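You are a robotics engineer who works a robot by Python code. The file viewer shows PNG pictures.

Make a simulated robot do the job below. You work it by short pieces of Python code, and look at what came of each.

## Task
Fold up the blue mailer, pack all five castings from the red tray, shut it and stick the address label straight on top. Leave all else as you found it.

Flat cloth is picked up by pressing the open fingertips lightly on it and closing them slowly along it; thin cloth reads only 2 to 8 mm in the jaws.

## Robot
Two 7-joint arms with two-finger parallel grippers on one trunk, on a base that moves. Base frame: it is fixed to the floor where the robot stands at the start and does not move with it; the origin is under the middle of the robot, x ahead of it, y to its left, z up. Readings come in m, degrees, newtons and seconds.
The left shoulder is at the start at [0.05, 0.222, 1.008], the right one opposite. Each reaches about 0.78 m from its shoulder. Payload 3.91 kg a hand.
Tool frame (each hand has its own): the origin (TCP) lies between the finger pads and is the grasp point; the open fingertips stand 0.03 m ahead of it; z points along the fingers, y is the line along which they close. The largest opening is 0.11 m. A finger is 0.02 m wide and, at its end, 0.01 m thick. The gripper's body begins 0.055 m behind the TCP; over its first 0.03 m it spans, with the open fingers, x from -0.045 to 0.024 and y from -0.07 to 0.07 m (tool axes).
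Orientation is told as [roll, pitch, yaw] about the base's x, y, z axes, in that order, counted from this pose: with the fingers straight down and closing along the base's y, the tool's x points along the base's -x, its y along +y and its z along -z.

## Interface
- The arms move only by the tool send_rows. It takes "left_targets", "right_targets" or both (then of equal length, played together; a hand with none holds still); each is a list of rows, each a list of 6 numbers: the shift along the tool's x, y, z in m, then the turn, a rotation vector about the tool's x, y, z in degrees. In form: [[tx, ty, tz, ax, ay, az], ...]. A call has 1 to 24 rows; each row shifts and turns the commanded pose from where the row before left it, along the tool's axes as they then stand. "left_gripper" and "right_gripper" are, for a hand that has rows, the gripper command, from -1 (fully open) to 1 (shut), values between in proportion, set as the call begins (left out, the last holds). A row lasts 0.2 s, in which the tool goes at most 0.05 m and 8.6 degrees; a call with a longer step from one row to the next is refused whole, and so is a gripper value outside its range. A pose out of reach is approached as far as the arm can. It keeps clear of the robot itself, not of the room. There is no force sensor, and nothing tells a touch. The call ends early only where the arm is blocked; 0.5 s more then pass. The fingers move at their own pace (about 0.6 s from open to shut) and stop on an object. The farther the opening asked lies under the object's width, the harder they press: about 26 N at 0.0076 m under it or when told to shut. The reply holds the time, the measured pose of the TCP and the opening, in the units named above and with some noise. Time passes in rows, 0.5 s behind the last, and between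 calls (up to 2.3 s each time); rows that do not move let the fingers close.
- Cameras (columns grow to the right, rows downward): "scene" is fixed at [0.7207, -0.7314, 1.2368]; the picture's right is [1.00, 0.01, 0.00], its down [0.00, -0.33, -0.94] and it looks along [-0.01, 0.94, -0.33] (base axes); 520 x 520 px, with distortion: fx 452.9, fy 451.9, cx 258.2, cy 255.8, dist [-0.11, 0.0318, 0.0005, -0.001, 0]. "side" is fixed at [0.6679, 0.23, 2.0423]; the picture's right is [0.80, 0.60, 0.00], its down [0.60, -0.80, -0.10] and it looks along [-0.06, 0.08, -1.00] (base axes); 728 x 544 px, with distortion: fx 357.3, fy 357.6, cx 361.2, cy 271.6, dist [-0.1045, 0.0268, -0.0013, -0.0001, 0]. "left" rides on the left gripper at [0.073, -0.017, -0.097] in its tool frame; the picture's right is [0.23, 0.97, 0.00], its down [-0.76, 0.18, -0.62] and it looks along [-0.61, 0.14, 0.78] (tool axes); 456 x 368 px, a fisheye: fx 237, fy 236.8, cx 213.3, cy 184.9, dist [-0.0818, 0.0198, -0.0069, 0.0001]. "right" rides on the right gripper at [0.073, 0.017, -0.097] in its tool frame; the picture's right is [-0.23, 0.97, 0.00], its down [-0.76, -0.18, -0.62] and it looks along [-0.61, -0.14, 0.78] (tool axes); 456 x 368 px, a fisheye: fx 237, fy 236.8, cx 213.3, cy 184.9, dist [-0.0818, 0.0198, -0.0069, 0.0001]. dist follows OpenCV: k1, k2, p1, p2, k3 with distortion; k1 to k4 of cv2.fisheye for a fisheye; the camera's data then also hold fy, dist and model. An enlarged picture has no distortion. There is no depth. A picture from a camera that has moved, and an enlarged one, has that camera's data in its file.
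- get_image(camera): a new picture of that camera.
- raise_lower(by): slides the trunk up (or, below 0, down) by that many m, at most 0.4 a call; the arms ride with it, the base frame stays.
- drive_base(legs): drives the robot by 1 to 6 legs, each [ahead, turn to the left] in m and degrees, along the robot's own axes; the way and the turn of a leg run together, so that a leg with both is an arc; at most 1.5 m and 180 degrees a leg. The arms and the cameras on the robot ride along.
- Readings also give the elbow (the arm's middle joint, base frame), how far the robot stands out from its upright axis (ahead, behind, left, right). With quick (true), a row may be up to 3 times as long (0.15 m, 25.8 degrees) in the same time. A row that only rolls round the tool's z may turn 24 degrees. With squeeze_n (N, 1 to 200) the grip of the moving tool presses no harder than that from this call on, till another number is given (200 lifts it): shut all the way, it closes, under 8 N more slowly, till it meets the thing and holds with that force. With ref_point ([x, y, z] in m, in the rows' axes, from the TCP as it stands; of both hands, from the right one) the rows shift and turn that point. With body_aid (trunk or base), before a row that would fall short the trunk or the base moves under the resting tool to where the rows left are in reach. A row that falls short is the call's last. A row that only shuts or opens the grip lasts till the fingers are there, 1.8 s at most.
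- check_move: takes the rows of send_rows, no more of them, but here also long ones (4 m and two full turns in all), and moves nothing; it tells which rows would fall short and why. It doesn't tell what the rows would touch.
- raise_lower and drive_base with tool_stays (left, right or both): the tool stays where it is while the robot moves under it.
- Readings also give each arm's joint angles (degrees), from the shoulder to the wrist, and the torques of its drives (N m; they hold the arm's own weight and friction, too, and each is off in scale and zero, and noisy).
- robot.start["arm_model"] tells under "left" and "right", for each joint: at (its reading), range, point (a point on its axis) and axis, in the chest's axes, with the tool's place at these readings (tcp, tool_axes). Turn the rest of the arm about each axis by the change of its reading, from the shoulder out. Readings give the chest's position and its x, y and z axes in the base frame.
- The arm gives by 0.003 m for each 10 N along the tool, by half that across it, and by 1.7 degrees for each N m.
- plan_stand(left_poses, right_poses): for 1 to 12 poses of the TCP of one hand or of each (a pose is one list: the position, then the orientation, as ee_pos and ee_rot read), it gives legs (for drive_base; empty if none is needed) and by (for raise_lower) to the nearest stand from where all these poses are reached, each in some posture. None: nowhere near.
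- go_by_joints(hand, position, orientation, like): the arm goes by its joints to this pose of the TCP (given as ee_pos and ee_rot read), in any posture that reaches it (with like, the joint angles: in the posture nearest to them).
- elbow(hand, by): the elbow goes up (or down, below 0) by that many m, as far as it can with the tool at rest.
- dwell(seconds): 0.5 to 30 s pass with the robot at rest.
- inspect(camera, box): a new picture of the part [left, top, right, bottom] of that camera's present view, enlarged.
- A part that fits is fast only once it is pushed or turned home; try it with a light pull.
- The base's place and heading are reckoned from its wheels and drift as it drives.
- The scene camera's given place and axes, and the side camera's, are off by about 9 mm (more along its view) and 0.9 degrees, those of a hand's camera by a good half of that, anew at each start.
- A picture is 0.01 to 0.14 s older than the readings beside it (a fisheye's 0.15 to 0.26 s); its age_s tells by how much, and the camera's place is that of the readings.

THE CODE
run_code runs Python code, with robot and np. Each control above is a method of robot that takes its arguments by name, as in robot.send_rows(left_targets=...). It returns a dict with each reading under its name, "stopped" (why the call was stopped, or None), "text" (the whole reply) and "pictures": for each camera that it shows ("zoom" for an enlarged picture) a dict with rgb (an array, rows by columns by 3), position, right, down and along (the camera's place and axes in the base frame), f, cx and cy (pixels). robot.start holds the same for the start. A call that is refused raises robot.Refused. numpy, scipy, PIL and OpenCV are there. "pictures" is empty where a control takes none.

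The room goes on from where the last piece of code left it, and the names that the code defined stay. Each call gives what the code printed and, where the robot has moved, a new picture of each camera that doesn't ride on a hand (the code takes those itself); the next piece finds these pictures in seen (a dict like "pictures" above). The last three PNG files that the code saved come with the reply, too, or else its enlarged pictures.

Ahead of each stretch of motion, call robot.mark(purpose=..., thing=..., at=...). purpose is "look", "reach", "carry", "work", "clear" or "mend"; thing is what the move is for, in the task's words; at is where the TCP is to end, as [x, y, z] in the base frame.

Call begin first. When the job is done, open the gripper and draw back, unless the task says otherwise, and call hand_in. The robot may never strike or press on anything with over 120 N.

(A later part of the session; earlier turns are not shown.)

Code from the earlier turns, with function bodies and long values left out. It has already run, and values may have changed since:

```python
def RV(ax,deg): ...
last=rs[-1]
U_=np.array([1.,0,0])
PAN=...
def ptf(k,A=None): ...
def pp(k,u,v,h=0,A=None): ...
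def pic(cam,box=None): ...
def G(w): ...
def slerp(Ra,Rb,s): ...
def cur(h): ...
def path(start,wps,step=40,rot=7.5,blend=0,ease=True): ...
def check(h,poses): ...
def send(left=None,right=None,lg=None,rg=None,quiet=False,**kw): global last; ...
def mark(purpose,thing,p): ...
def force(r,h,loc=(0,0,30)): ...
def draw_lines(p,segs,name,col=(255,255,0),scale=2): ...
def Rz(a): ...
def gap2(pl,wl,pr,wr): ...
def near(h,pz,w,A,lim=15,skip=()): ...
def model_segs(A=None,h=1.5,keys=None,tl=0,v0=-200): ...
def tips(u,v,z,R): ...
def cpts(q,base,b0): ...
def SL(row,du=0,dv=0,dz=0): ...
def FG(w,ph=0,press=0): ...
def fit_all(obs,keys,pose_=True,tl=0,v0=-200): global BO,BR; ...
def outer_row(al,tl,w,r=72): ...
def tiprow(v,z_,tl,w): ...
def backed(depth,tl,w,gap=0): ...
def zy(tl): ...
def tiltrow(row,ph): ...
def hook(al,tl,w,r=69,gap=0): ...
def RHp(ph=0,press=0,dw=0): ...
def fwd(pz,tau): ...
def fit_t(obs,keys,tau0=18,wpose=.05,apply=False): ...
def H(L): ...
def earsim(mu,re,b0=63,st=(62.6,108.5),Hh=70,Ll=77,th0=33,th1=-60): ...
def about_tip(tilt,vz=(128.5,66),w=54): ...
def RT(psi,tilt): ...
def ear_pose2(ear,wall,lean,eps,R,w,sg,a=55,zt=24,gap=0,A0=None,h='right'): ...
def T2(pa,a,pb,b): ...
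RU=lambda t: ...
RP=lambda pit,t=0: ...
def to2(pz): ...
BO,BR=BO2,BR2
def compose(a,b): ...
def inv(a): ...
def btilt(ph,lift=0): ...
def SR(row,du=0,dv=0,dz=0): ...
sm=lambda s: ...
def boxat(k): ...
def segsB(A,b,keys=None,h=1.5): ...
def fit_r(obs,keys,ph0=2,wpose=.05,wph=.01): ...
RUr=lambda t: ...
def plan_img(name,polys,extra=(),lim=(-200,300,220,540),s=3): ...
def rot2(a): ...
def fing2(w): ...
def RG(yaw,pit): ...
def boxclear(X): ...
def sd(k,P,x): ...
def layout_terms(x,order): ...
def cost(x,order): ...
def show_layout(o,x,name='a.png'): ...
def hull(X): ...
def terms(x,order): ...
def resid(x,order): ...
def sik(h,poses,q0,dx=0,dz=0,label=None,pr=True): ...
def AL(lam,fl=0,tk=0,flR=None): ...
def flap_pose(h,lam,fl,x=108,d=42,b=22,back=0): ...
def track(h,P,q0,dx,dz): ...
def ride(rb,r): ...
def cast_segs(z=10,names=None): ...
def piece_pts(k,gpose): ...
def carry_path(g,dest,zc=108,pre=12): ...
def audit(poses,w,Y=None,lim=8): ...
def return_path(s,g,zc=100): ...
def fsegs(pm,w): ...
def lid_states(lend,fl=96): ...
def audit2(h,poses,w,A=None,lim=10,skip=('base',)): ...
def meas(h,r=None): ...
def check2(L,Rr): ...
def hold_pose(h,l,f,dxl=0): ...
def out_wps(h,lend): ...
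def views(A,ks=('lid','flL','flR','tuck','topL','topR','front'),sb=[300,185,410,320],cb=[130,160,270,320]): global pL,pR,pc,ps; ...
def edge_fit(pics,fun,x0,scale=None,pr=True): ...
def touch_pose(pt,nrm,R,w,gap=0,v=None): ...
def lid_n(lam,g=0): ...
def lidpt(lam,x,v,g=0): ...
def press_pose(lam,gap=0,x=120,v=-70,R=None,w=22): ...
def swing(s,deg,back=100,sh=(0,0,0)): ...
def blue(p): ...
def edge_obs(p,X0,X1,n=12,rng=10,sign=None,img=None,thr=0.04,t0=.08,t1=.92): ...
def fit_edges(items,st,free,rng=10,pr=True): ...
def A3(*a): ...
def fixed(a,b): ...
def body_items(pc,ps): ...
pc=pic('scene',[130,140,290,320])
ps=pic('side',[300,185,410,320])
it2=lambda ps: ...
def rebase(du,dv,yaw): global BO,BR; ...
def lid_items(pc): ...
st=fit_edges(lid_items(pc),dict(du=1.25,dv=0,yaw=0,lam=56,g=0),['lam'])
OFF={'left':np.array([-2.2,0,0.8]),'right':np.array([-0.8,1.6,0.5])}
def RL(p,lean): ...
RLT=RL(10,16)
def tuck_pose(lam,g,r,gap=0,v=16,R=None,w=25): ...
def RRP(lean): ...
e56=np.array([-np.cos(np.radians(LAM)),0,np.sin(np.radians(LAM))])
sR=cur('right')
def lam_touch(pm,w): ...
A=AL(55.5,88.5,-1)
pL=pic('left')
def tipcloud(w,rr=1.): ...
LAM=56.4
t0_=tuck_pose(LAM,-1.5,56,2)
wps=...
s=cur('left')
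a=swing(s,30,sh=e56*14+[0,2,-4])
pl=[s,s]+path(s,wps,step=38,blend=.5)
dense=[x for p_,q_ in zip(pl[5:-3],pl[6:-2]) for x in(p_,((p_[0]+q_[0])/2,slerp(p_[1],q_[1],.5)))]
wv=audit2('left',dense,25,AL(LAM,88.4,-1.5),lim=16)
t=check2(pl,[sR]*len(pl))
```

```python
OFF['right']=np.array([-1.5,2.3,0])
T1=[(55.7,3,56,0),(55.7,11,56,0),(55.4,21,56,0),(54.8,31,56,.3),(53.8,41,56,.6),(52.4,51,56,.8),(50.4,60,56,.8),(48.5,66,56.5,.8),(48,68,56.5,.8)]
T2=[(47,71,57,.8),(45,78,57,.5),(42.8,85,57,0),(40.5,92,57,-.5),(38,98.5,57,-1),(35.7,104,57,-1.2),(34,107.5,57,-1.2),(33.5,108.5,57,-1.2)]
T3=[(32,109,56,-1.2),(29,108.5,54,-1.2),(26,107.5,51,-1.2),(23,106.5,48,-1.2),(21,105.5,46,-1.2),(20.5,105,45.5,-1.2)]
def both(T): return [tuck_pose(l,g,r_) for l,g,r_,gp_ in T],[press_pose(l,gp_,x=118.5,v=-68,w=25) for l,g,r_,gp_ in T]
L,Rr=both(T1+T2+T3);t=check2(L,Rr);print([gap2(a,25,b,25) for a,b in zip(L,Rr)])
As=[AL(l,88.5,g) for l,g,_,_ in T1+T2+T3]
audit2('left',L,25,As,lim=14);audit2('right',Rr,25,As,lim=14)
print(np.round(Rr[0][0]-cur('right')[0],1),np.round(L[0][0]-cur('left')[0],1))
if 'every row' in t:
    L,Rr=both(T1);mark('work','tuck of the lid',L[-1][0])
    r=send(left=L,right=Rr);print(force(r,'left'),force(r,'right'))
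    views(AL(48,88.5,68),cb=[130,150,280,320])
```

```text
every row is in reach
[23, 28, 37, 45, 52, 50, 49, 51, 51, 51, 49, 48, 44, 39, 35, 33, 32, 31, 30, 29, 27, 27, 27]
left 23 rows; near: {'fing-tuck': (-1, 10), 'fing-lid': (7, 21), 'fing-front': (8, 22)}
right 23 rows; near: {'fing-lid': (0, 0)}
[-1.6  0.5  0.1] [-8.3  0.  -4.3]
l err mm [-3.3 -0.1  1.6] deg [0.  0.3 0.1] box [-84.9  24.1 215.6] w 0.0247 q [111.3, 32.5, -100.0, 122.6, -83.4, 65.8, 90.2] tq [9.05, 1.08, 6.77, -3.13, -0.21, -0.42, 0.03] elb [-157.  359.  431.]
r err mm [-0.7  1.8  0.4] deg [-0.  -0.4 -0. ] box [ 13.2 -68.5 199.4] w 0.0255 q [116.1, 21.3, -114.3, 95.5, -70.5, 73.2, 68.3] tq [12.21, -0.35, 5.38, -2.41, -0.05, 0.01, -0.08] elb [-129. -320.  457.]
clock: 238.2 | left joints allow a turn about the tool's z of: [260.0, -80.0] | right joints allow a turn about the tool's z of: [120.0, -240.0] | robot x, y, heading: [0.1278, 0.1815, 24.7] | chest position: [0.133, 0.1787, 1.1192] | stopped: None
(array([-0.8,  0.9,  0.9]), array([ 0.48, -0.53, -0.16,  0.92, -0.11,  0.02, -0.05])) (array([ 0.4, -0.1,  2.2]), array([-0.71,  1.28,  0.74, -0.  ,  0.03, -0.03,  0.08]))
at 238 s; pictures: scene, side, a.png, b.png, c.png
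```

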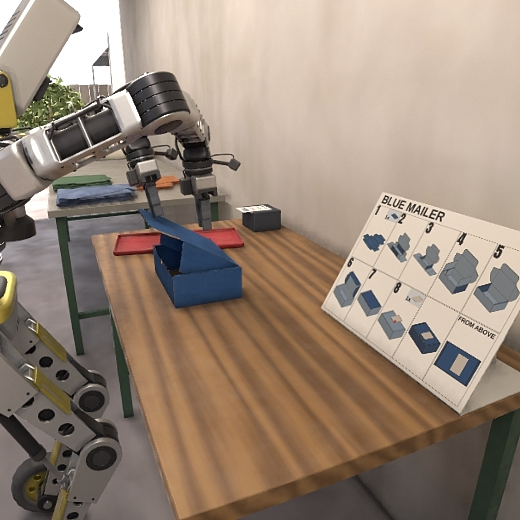

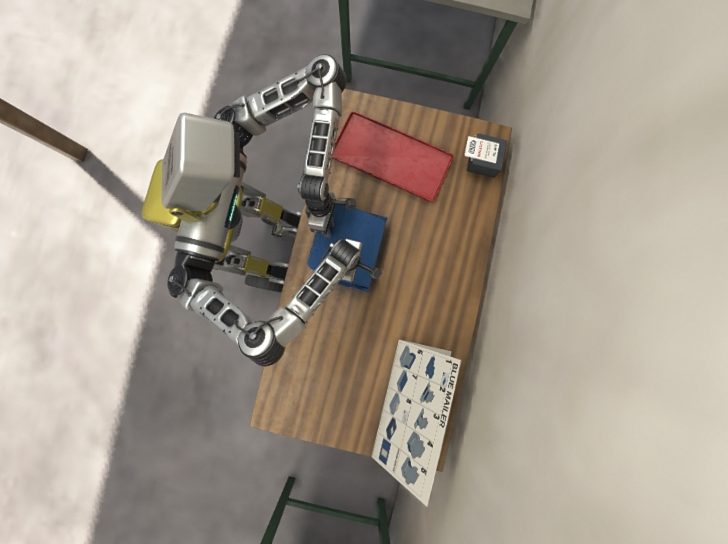

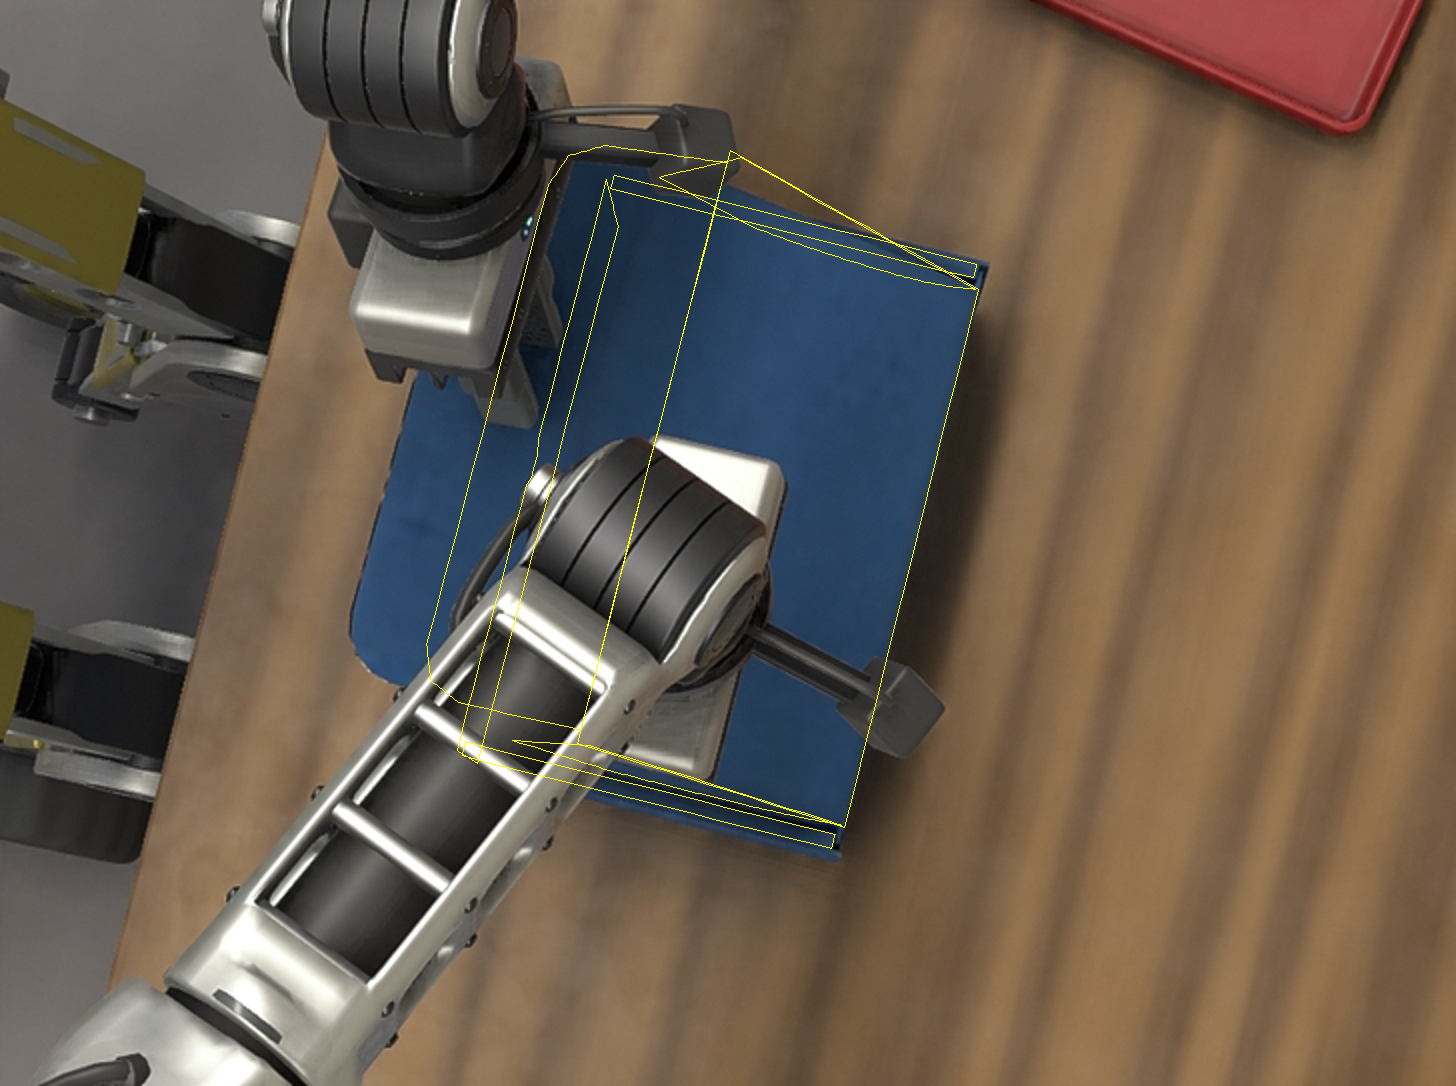

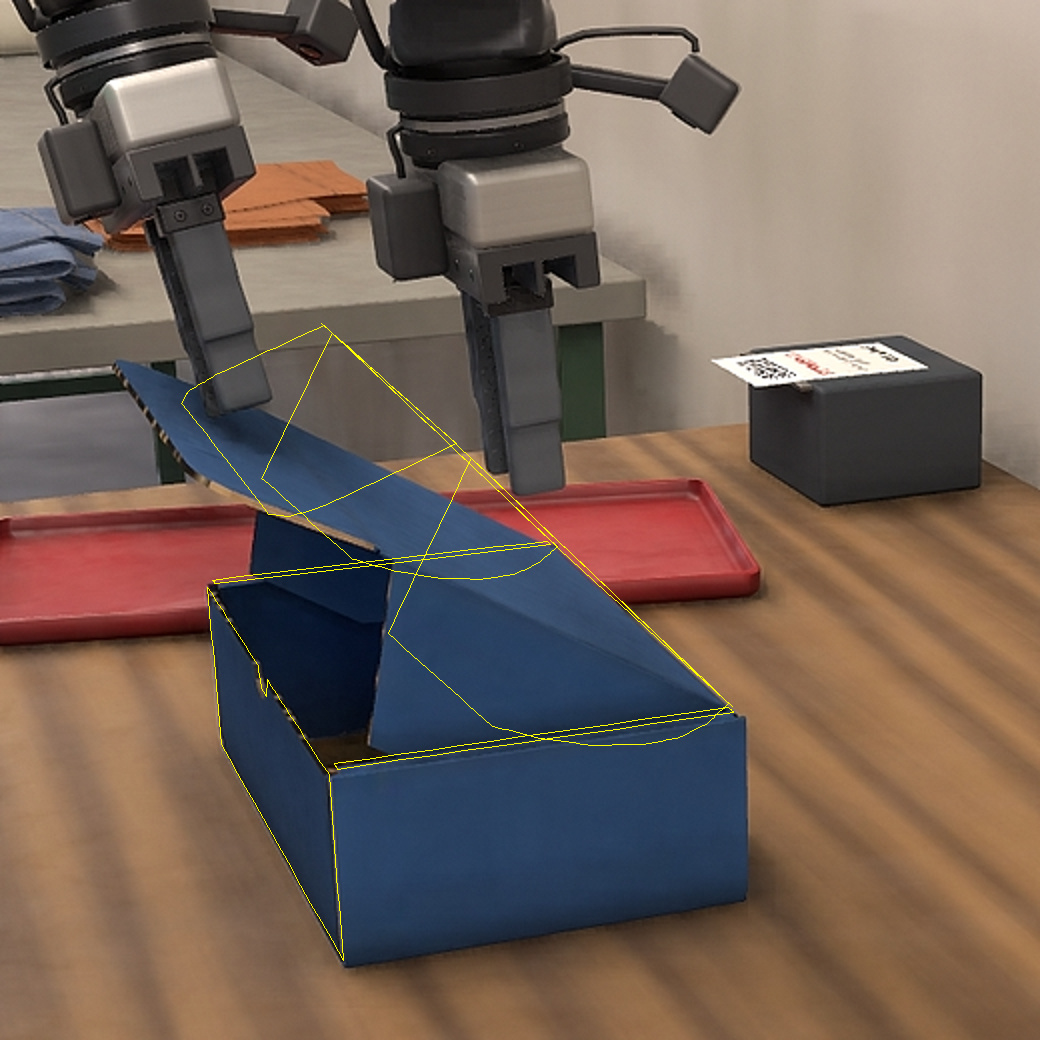

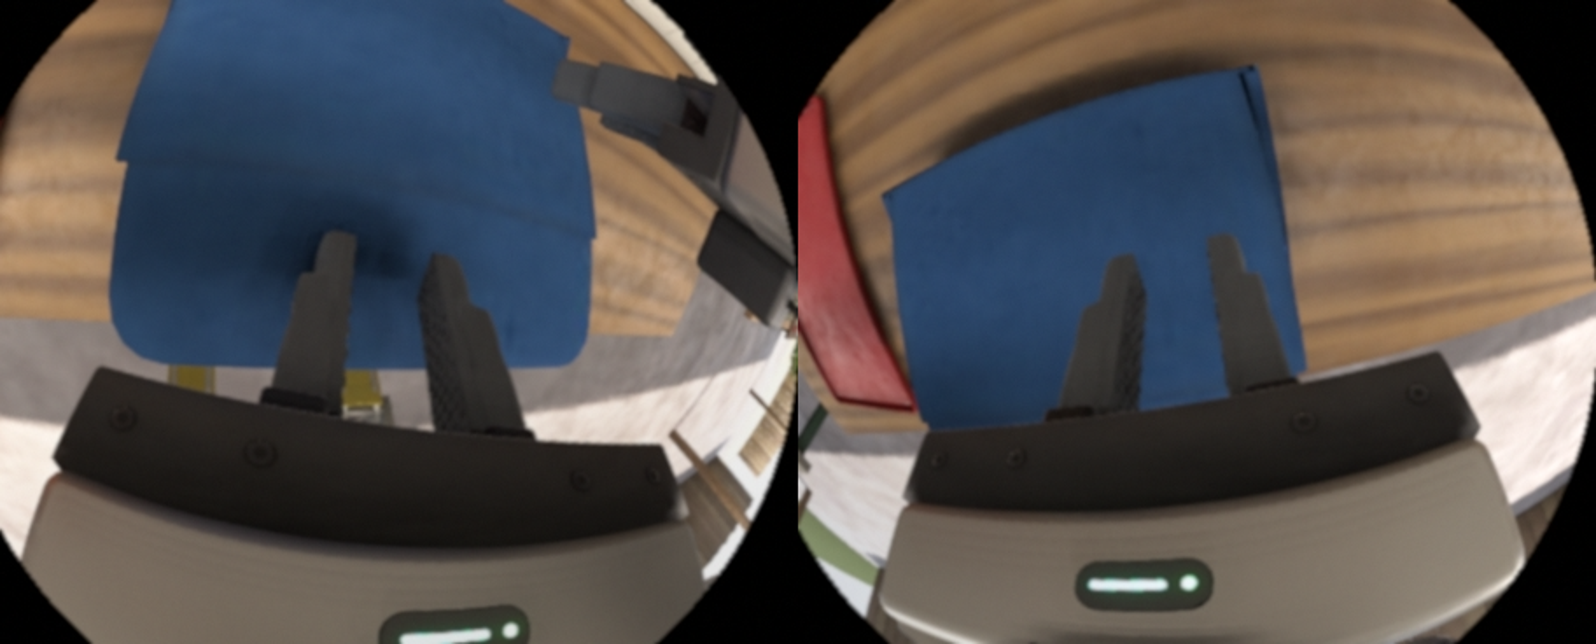

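```python
def LE(x0,v0,x1,v1,h=-1.5):
    def f(st):
        o=lambda x,v:lidpt(st['lam'],x,v,st['g'])+(-h-1.5)*lid_n(st['lam'],st['g'] if x>158.5 else 0)
        return o(x0,v0),o(x1,v1)
    return f
items=[(pc,LE(15,117,110,117)),(pc,LE(195,112,212,112)),(ps,LE(230.5,-93,230.5,-20)),(pL,LE(230.5,-90,230.5,-20)),(pL,LE(230.5,60,230.5,90)),(pL,LE(165,112,210,112)),(pL,LE(165,-112,210,-112)),(pL,LE(60,117,155,117))]
st=fit_edges(items,dict(du=0,dv=0,yaw=0,lam=31,g=6),['lam','g'],rng=14)
print('left tips',np.round(tipcloud(24.7)[0]@meas('left')[1].T+meas('left')[0],1)[np.argsort((tipcloud(24.7)[0]@meas('left')[1].T)[:,2])[:2]])
A=AL(st['lam'],88.5,st['g']);ks=['lid','tuck','flR','front']
draw_lines(ps,model_segs(A,h=-1.5,keys=ks),'a.png');draw_lines(pc,model_segs(A,h=-1.5,keys=ks),'b.png');draw_lines(pL,model_segs(A,h=-1.5,keys=['lid','tuck']),'c.png')
```

```text
{'lam': 29.46, 'g': -0.56} per edge (n,median mm): [(12, 0.3), (12, -0.9), (12, 1.6), (7, 1.3), (12, 1.3), (12, 0.5), (12, -1.0), (10, -0.2)]
left tips [[-88.9  36.3 180.8]
 [-88.9  28.6 183. ]]
at 238 s; pictures: a.png, b.png, c.png
```

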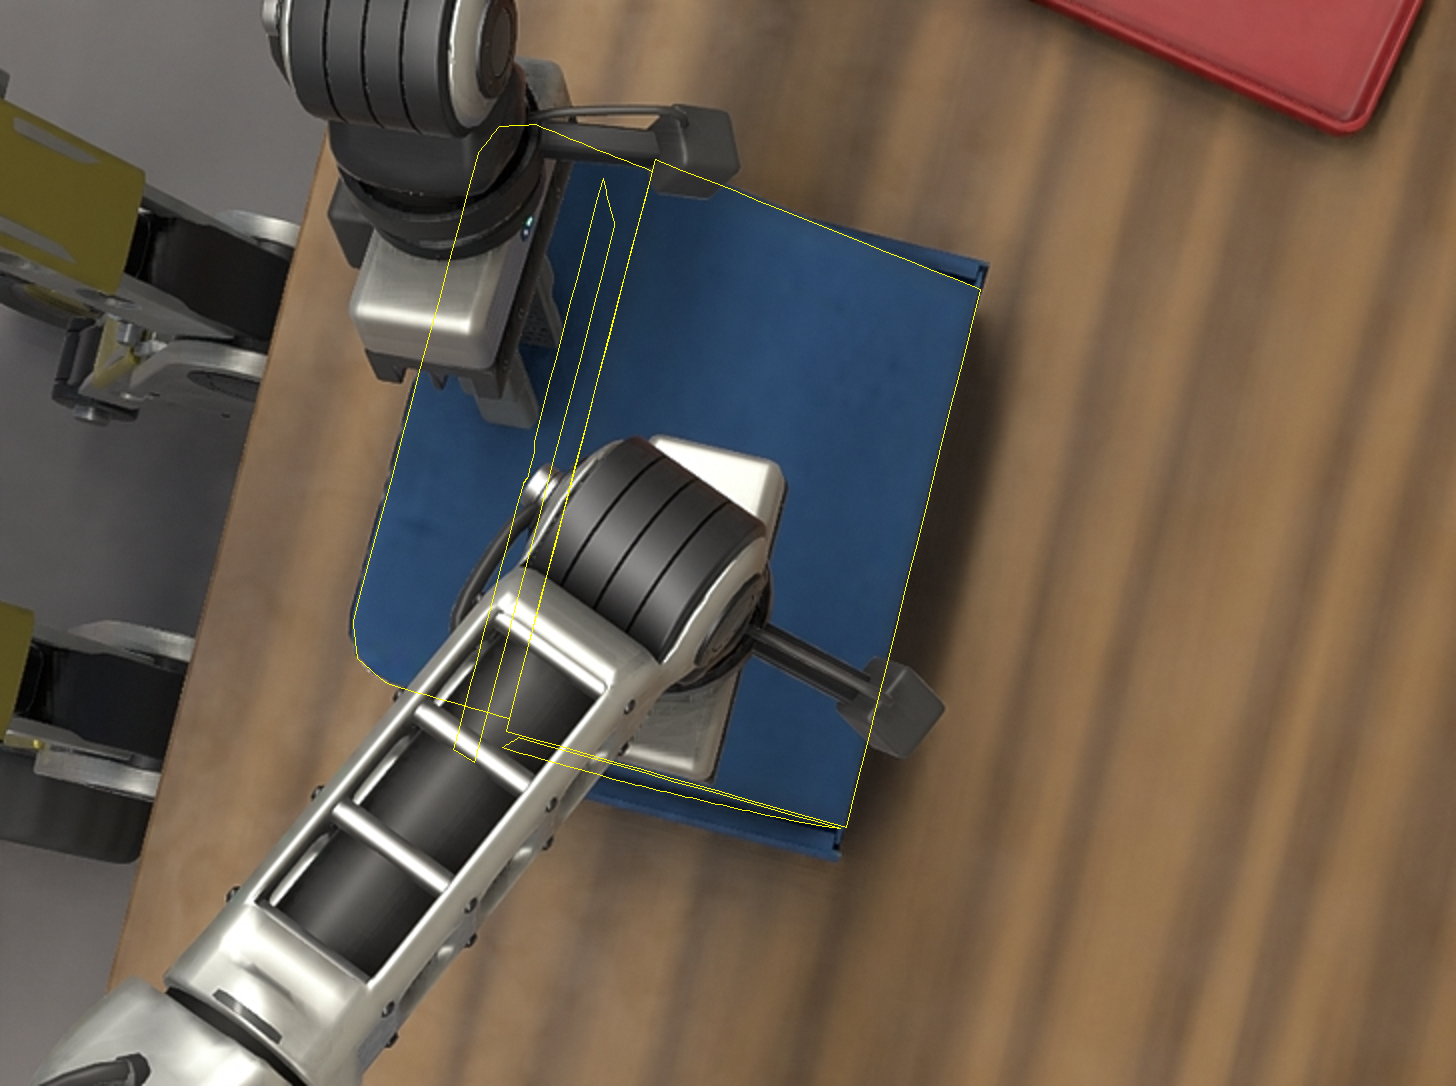

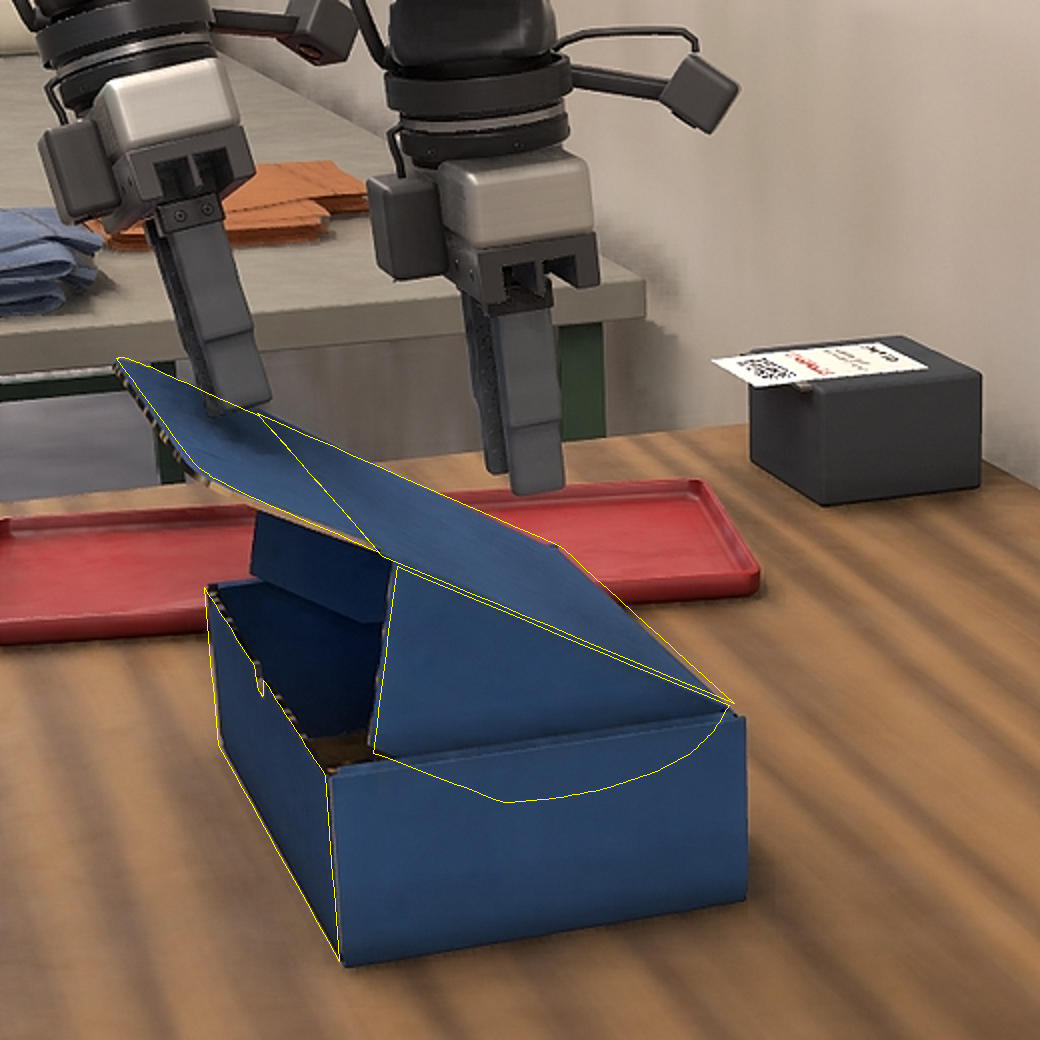

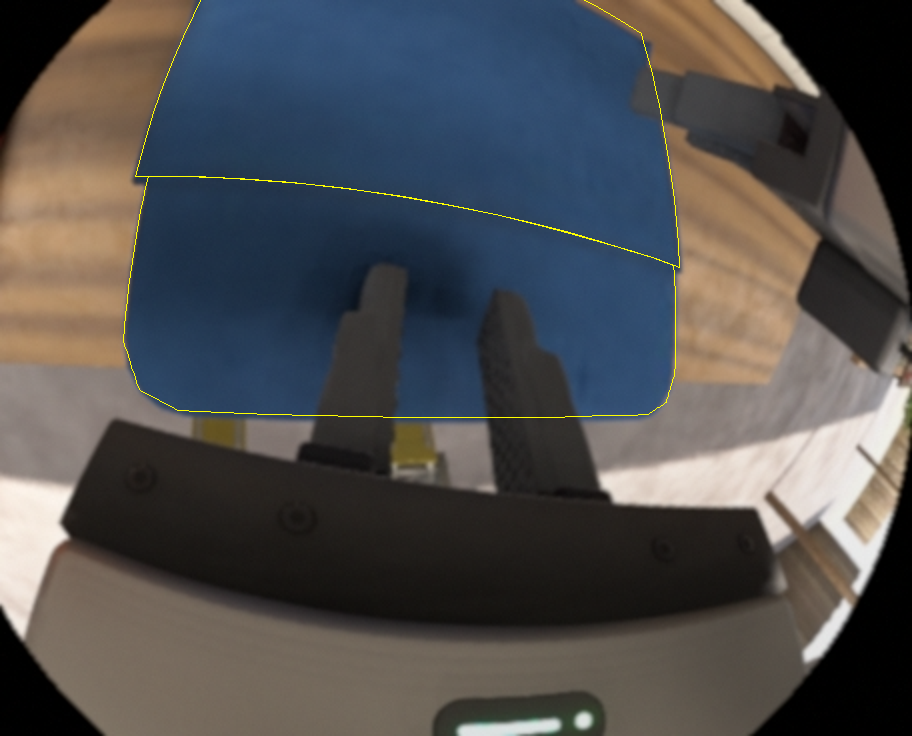

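```python
def side_pose(lam,g,r=55,ov=22,b=12,back=0,h=0):
    R,t=ptf('tuck',AL(lam,88.5,g));b=np.radians(b)
    z=np.array([-np.sin(b),np.cos(b),0]);xx=np.array([-np.cos(b),-np.sin(b),0]);Rt=np.stack([xx,np.cross(z,xx),z],1)
    return R@(np.array([318.5+r,-112+ov,h])-z*(30+back))+t-OFF['right'],R@Rt
LAM=29.7
FS=[(LAM,0),(31,4),(34,13),(37,23),(40,33),(42.5,42.5),(45,52),(47,61),(49,70),(50.5,78.5),(51.5,86.5),(52,93),(52,96)]
sR=cur('right');qR=last['right_joint angles']
for b in(0,12,22):
    pre=side_pose(LAM,0,b=b,back=38)
    via=tips(-35,-150,200,slerp(sR[1],pre[1],.55))
    PS_=[via,pre,side_pose(LAM,0,b=b)]+[side_pose(l,g,b=b) for l,g in FS[2::2]]+[side_pose(52,96,b=b,back=35)]
    print('b',b);E,Q=track('right',PS_,qR,0,0);print(np.round(E),'\n',np.round(Q[[0,1,2,5,-2,-1]]).astype(int));check('right',PS_)
    audit2('right',[side_pose(l,g,b=b) for l,g in FS],3,[AL(l,88.5,g) for l,g in FS],lim=15,skip=('base','tuck'))
```

```text
b 0
[0. 0. 0. 0. 0. 0. 0. 0. 0. 0.] 
 [[ 103   66 -105  108  -41   59   42]
 [  75   77 -105  116    5   50   -3]
 [  74   72 -104  119    7   43   -5]
 [  68   70  -96  115    4   44  -38]
 [  61   65  -89  106    0   47  -72]
 [  61   69  -89  104    0   53  -72]]
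check right every row is in reach
right 13 rows; near: {'fing-flR': (0, 11)}
b 12
[0. 0. 0. 0. 0. 0. 0. 0. 0. 0.] 
 [[ 107   68 -108  114  -48   54   51]
 [  84   85 -114  129    4   34   -2]
 [  81   78 -111  129   11   26   -8]
 [  66   75  -98  124   20   32  -56]
 [  56   66  -90  110   18   44  -92]
 [  55   70  -91  108   17   50  -91]]
check right every row is in reach
right 13 rows; near: {'fing-flR': (0, 12)}
b 22
[0. 0. 0. 0. 0. 0. 0. 0. 0. 0.] 
 [[ 111   70 -111  119  -56   50   60]
 [ 103   92 -130  138   -3   20    5]
 [  85   81 -114  138   18   12  -16]
 [  58   77  -95  130   43   25  -82]
 [  51   65  -91  111   34   45 -109]
 [  50   69  -93  110   31   51 -107]]
check right every row is in reach
right 13 rows; near: {'fing-flR': (0, 12)}
at 238 s; pictures: scene, side
```

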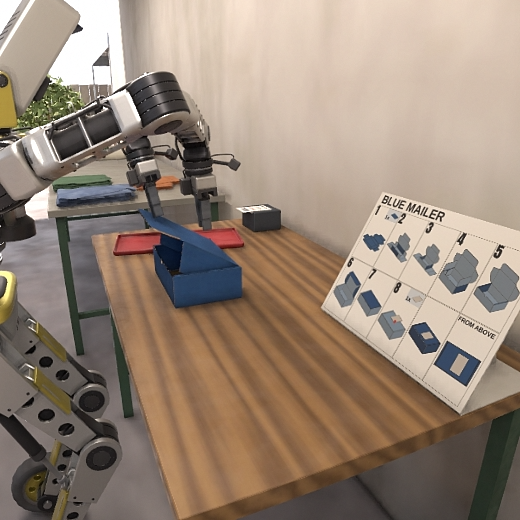

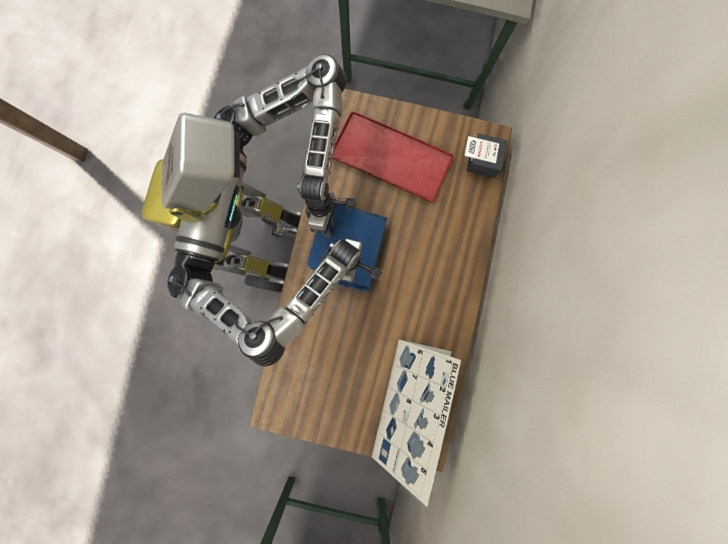

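```python
LL=159.5
PAN['tuck']=('lid',(318.5,0),(0,-1),[(x+1,y) for x,y in PAN['tuck'][3]]) if PAN['tuck'][1][0]==317.5 else PAN['tuck']
PAN['lid']=('back',(159,0),(0,-1),[(159,117),(318.5,117),(318.5,-117),(159,-117)])
def lidpt(lam,x,v,g=0):
    a=np.radians(lam);H_=np.array([82.2,v,79.2]);e=np.array([-np.cos(a),0,np.sin(a)])
    if x<=LL: return H_+x*e+1.5*lid_n(lam)
    b=np.radians(lam-g);return H_+LL*e+(x-LL)*np.array([-np.cos(b),0,np.sin(b)])+1.5*lid_n(lam,g)
def tuck_pose(lam,g,r,gap=0,v=16,R=None,w=25):
    R=RLT if R is None else R;n_=lid_n(lam,g);b=np.radians(lam-g);e=np.array([-np.cos(b),0,np.sin(b)])
    C,rr=tipcloud(w);X=C@R.T;d=X@n_;i=np.argmin(d);mid=X[X[:,1]>X[:,1].mean()].mean(0)
    o=lidpt(lam,LL+1e-6,0,g);p=o+e*(r-mid@e)+n_*(gap+rr-d[i]);p[1]=v-30*R[1,2]
    return p-OFF['left'],R
SP=lambda l,g,**k:side_pose(l,g,**{**dict(r=54,ov=17,b=12),**k})
for g in(86,90,94,98): print(g,near('right',SP(50,g),3,AL(50,88.5,g),20,('base','tuck')),near('right',SP(50,g),10,AL(50,88.5,g),20,('base','tuck')))
pre=SP(LAM,0,back=36);gR=SP(LAM,0)
wps=[tips(-5,-128,198,slerp(sR[1],pre[1],.3)),tips(-62,-150,196,slerp(sR[1],pre[1],.75)),(pre[0],pre[1],30),(gR[0],gR[1],14)]
pr=path(sR,wps,step=36,rot=8,blend=.5)
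wv=audit2('right',pr,28,AL(LAM,88.5,0),lim=14);t=check2([cur('left')]*len(pr),pr)
if 'every row' in t and min(v[0] for v in wv.values())>=6:
    mark('mend','tuck of the lid',gR[0])
    r=send(right=pr,rg=G(28))
    views(AL(LAM,88.5,0),cb=[120,160,270,320],sb=[290,185,400,320])
    draw_lines(pic('right'),model_segs(AL(LAM,88.5,0),h=0,keys=['lid','tuck']),'c.png')
```

```text
86 {'fing-flR': 11} {'fing-flR': 8}
90 {'fing-flR': 8} {'fing-flR': 5}
94 {'fing-flR': 5} {'fing-flR': 2}
98 {'fing-flR': 2} {'fing-flR': 0}
right 16 rows; near: {'fing-tuck': (11, 14)}
every row is in reach
l err mm [-3.1 -0.   1.5] deg [0.  0.2 0.1] box [-84.7  24.1 215.5] w 0.0248 q [111.3, 32.5, -100.0, 122.6, -83.4, 65.8, 90.2] tq [8.94, 0.65, 7.03, -2.69, -0.05, -0.57, 0.04] elb [-157.  359.  431.]
r err mm [0.2 3.  1. ] deg [-0.2  0.1  0. ] box [-107.  -123.7  189.1] w 0.0284 q [73.0, 79.2, -102.0, 129.2, 5.6, 26.9, -3.5] tq [5.49, 0.96, 4.89, 2.19, 0.48, 0.44, -0.09] elb [-307. -520.  311.]
clock: 241.8 | right joints allow a turn about the tool's z of: [200.0, -230.0] | robot x, y, heading: [0.1278, 0.1815, 24.7] | chest position: [0.133, 0.1787, 1.1192] | stopped: None
at 242 s; pictures: scene, side, a.png, b.png, c.png
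```

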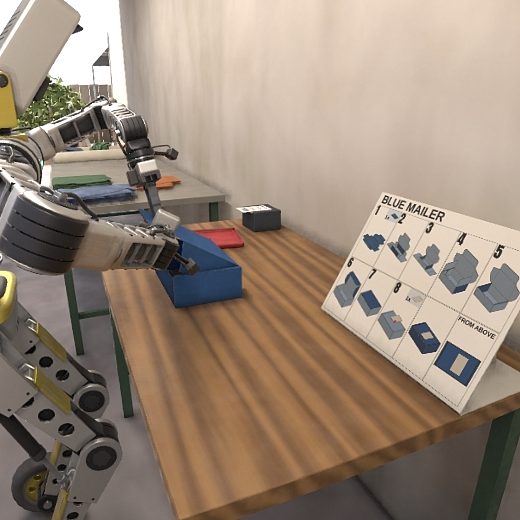

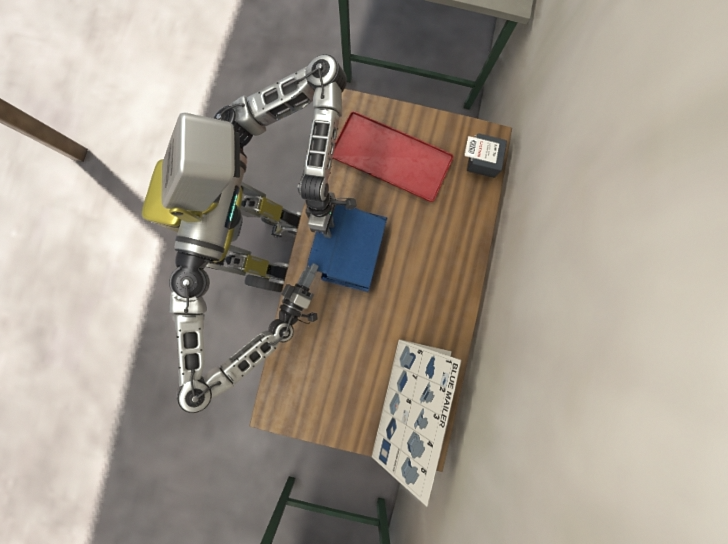

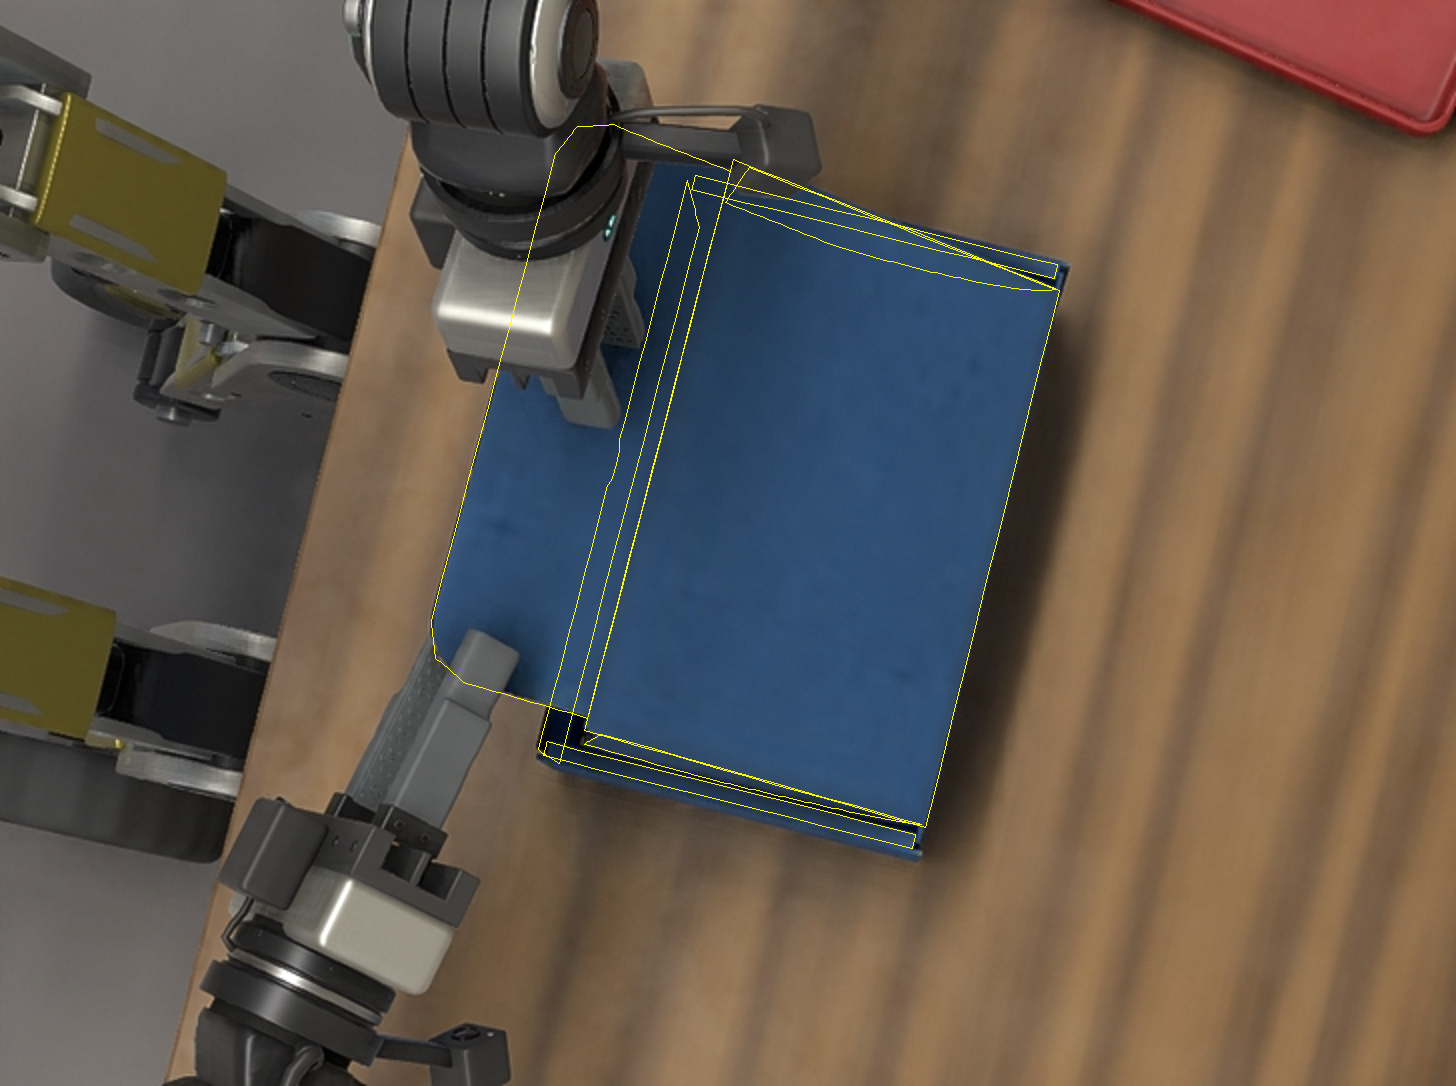

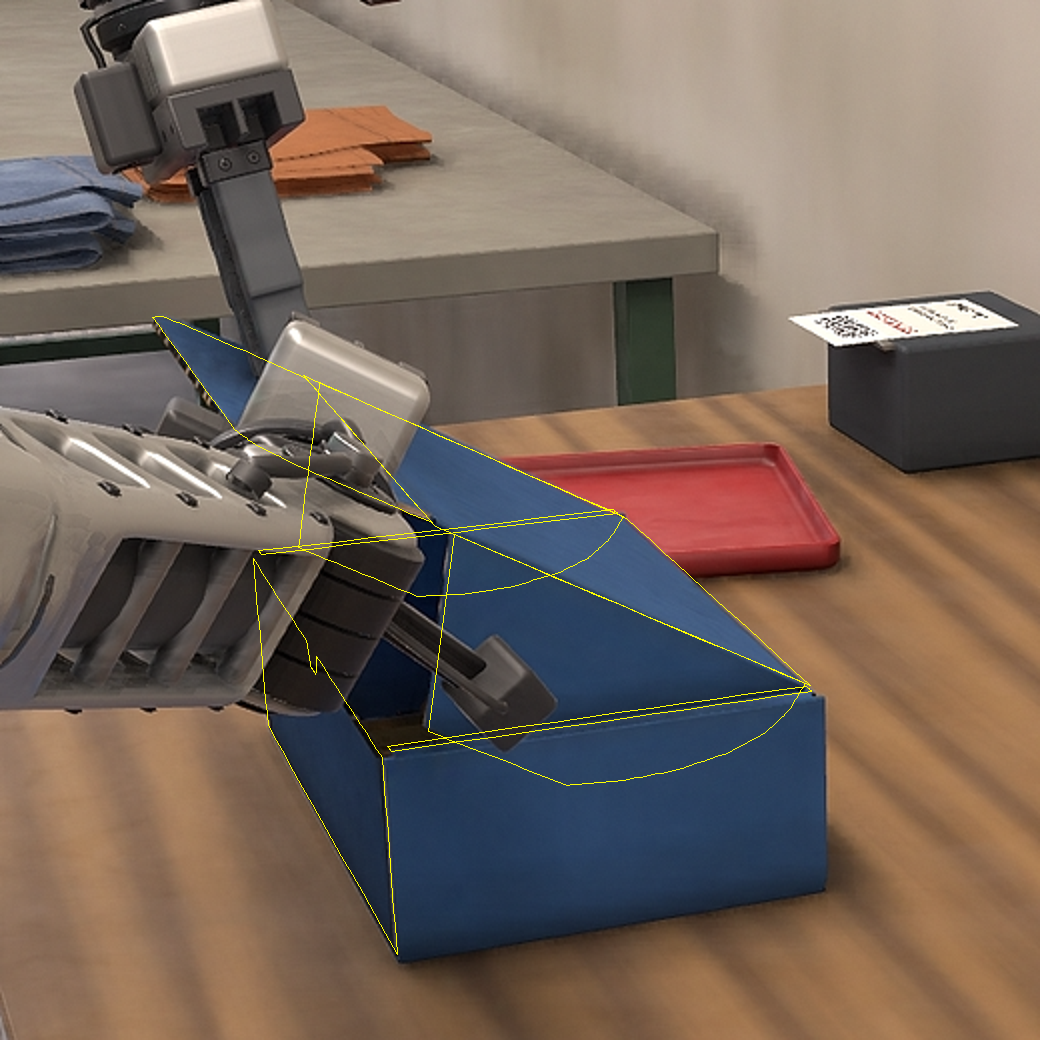

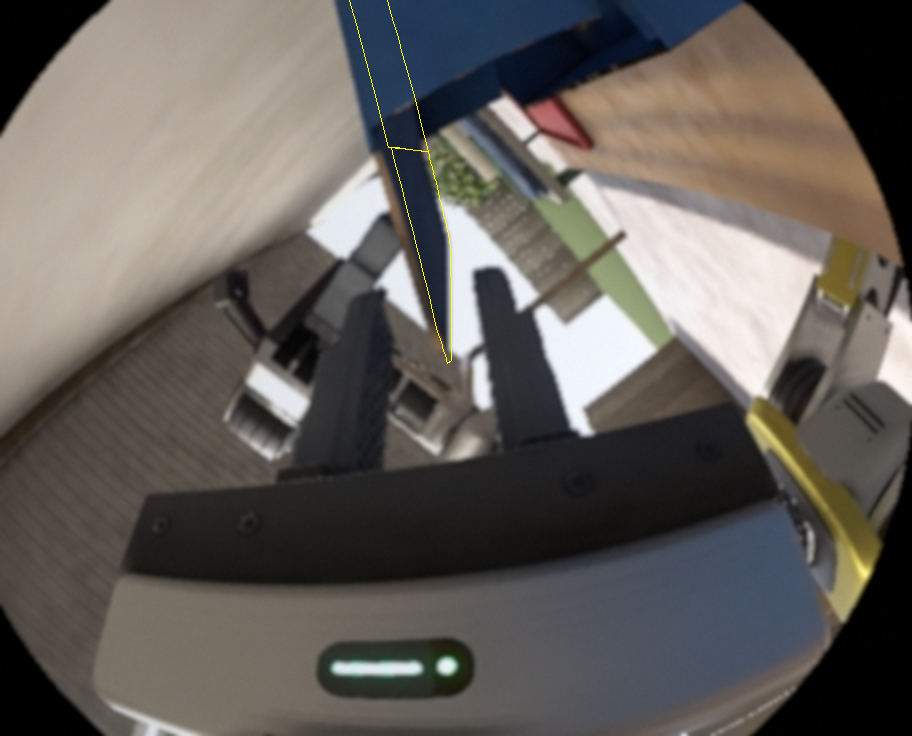

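```python
r=send(right=[gR],rg=1)
R_,t_=ptf('tuck',AL(30.0,88.5,0));pm=meas('right');q=R_.T@(pm[0]-t_);print('tcp in tuck',np.round(q-[318.5,0,0],1));q[2]=0
RELT=(q,R_.T@SP(30.0,0)[1]);OFF['right']=np.array([-0.6,2.6,0.4]);OFF['left']=np.array([-2.8,0,1.2])
def tk_hold(l,g,back=0,h=0):
    R,t=ptf('tuck',AL(l,88.5,g));Rw=R@RELT[1];return R@(RELT[0]+[0,0,h])+t-OFF['right']-Rw[:,2]*back,Rw
FS=[(30.3,2),(32,8),(34.5,17),(37,26.5),(39.5,36),(42,45.5),(44,54),(45.3,60),(45.6,62)]
FS2=[(46.2,65),(47.5,72),(48.7,79),(49.6,85),(50,90),(50,92)]
def lf(T,gaps,r0=None):
    rs=np.linspace(r0,55,len(T)) if r0 else [55]*len(T)
    return [tuck_pose(l,g,r_,gp_) for (l,g),r_,gp_ in zip(T,rs,gaps)]
L=lf(FS,[4,6,7,7,7,7,7,7,7],36);Rr=[tk_hold(*x) for x in FS]
L2=lf(FS2,[7,6,5,3,1,0]);R2=[tk_hold(*x) for x in FS2]
print(np.round(L[0][0]-cur('left')[0],1),np.round(Rr[0][0]-cur('right')[0],1));t=check2(L+L2,Rr+R2)
if 'every row' in t and 0.0005<r['right_width']<0.005:
    mark('work','tuck of the lid',Rr[-1][0])
    r=send(left=L,right=Rr);print(force(r,'left'),force(r,'right'))
    A=AL(*FS[-1][:1],88.5,FS[-1][1])
    views(A,cb=[120,160,270,320],sb=[290,185,400,320])
    draw_lines(pic('right'),model_segs(A,h=0,keys=['lid','tuck','flR','front']),'c.png')
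```

```text
l err mm [-3.2 -0.   1.4] deg [0.  0.2 0.1] box [-84.8  24.1 215.4] w 0.0248 q [111.3, 32.5, -100.0, 122.6, -83.4, 65.7, 90.2] tq [8.84, 0.97, 7.19, -2.83, -0.1, -0.56, 0.04] elb [-157.  359.  431.]
r err mm [0.2 3.2 1.1] deg [-0.1 -0.1 -0.1] box [-107.  -123.5  189.2] w 0.0022 q [72.9, 79.1, -102.0, 129.2, 5.7, 26.9, -3.7] tq [5.47, 1.81, 4.81, 2.07, 0.46, 0.51, -0.05] elb [-307. -520.  311.]
clock: 242.4 | right joints allow a turn about the tool's z of: [200.0, -230.0] | robot x, y, heading: [0.1278, 0.1815, 24.7] | chest position: [0.133, 0.1787, 1.1192] | stopped: None
tcp in tuck [  59.3 -123.5   -0.7]
[-1.7 -0.   5.3] [ 0.   0.6 -0.7]
every row is in reach
l err mm [-2.2 -2.8  1.6] deg [0.  0.2 0.1] box [-89.9  21.3 221.5] w 0.0249 q [112.7, 32.5, -100.0, 123.4, -82.3, 65.6, 90.9] tq [9.24, 1.5, 7.34, -3.25, -0.11, -0.47, 0.03] elb [-160.  359.  437.]
r err mm [-0.7  2.6 -1.7] deg [0.2 0.4 0.2] box [ -86.4 -123.5  174.3] w 0.0022 q [59.6, 73.4, -93.8, 120.7, 19.2, 35.5, -65.0] tq [6.98, 2.91, 5.65, 2.7, 0.37, 0.62, -0.38] elb [-292. -513.  286.]
clock: 244.6 | left joints allow a turn about the tool's z of: [260.0, -80.0] | right joints allow a turn about the tool's z of: [260.0, -180.0] | robot x, y, heading: [0.1278, 0.1815, 24.7] | chest position: [0.1331, 0.1785, 1.1191] | stopped: None
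(array([ 0.1,  0.4, -1.3]), array([ 0.68, -0.79, -0.23,  0.96, -0.12,  0.03, -0.05])) (array([0.2, 2. , 0.7]), array([ 0.27, -0.02,  0.21, -0.18, -0.09,  0.  ,  0.31]))
at 245 s; pictures: scene, side, a.png, b.png, c.png
```

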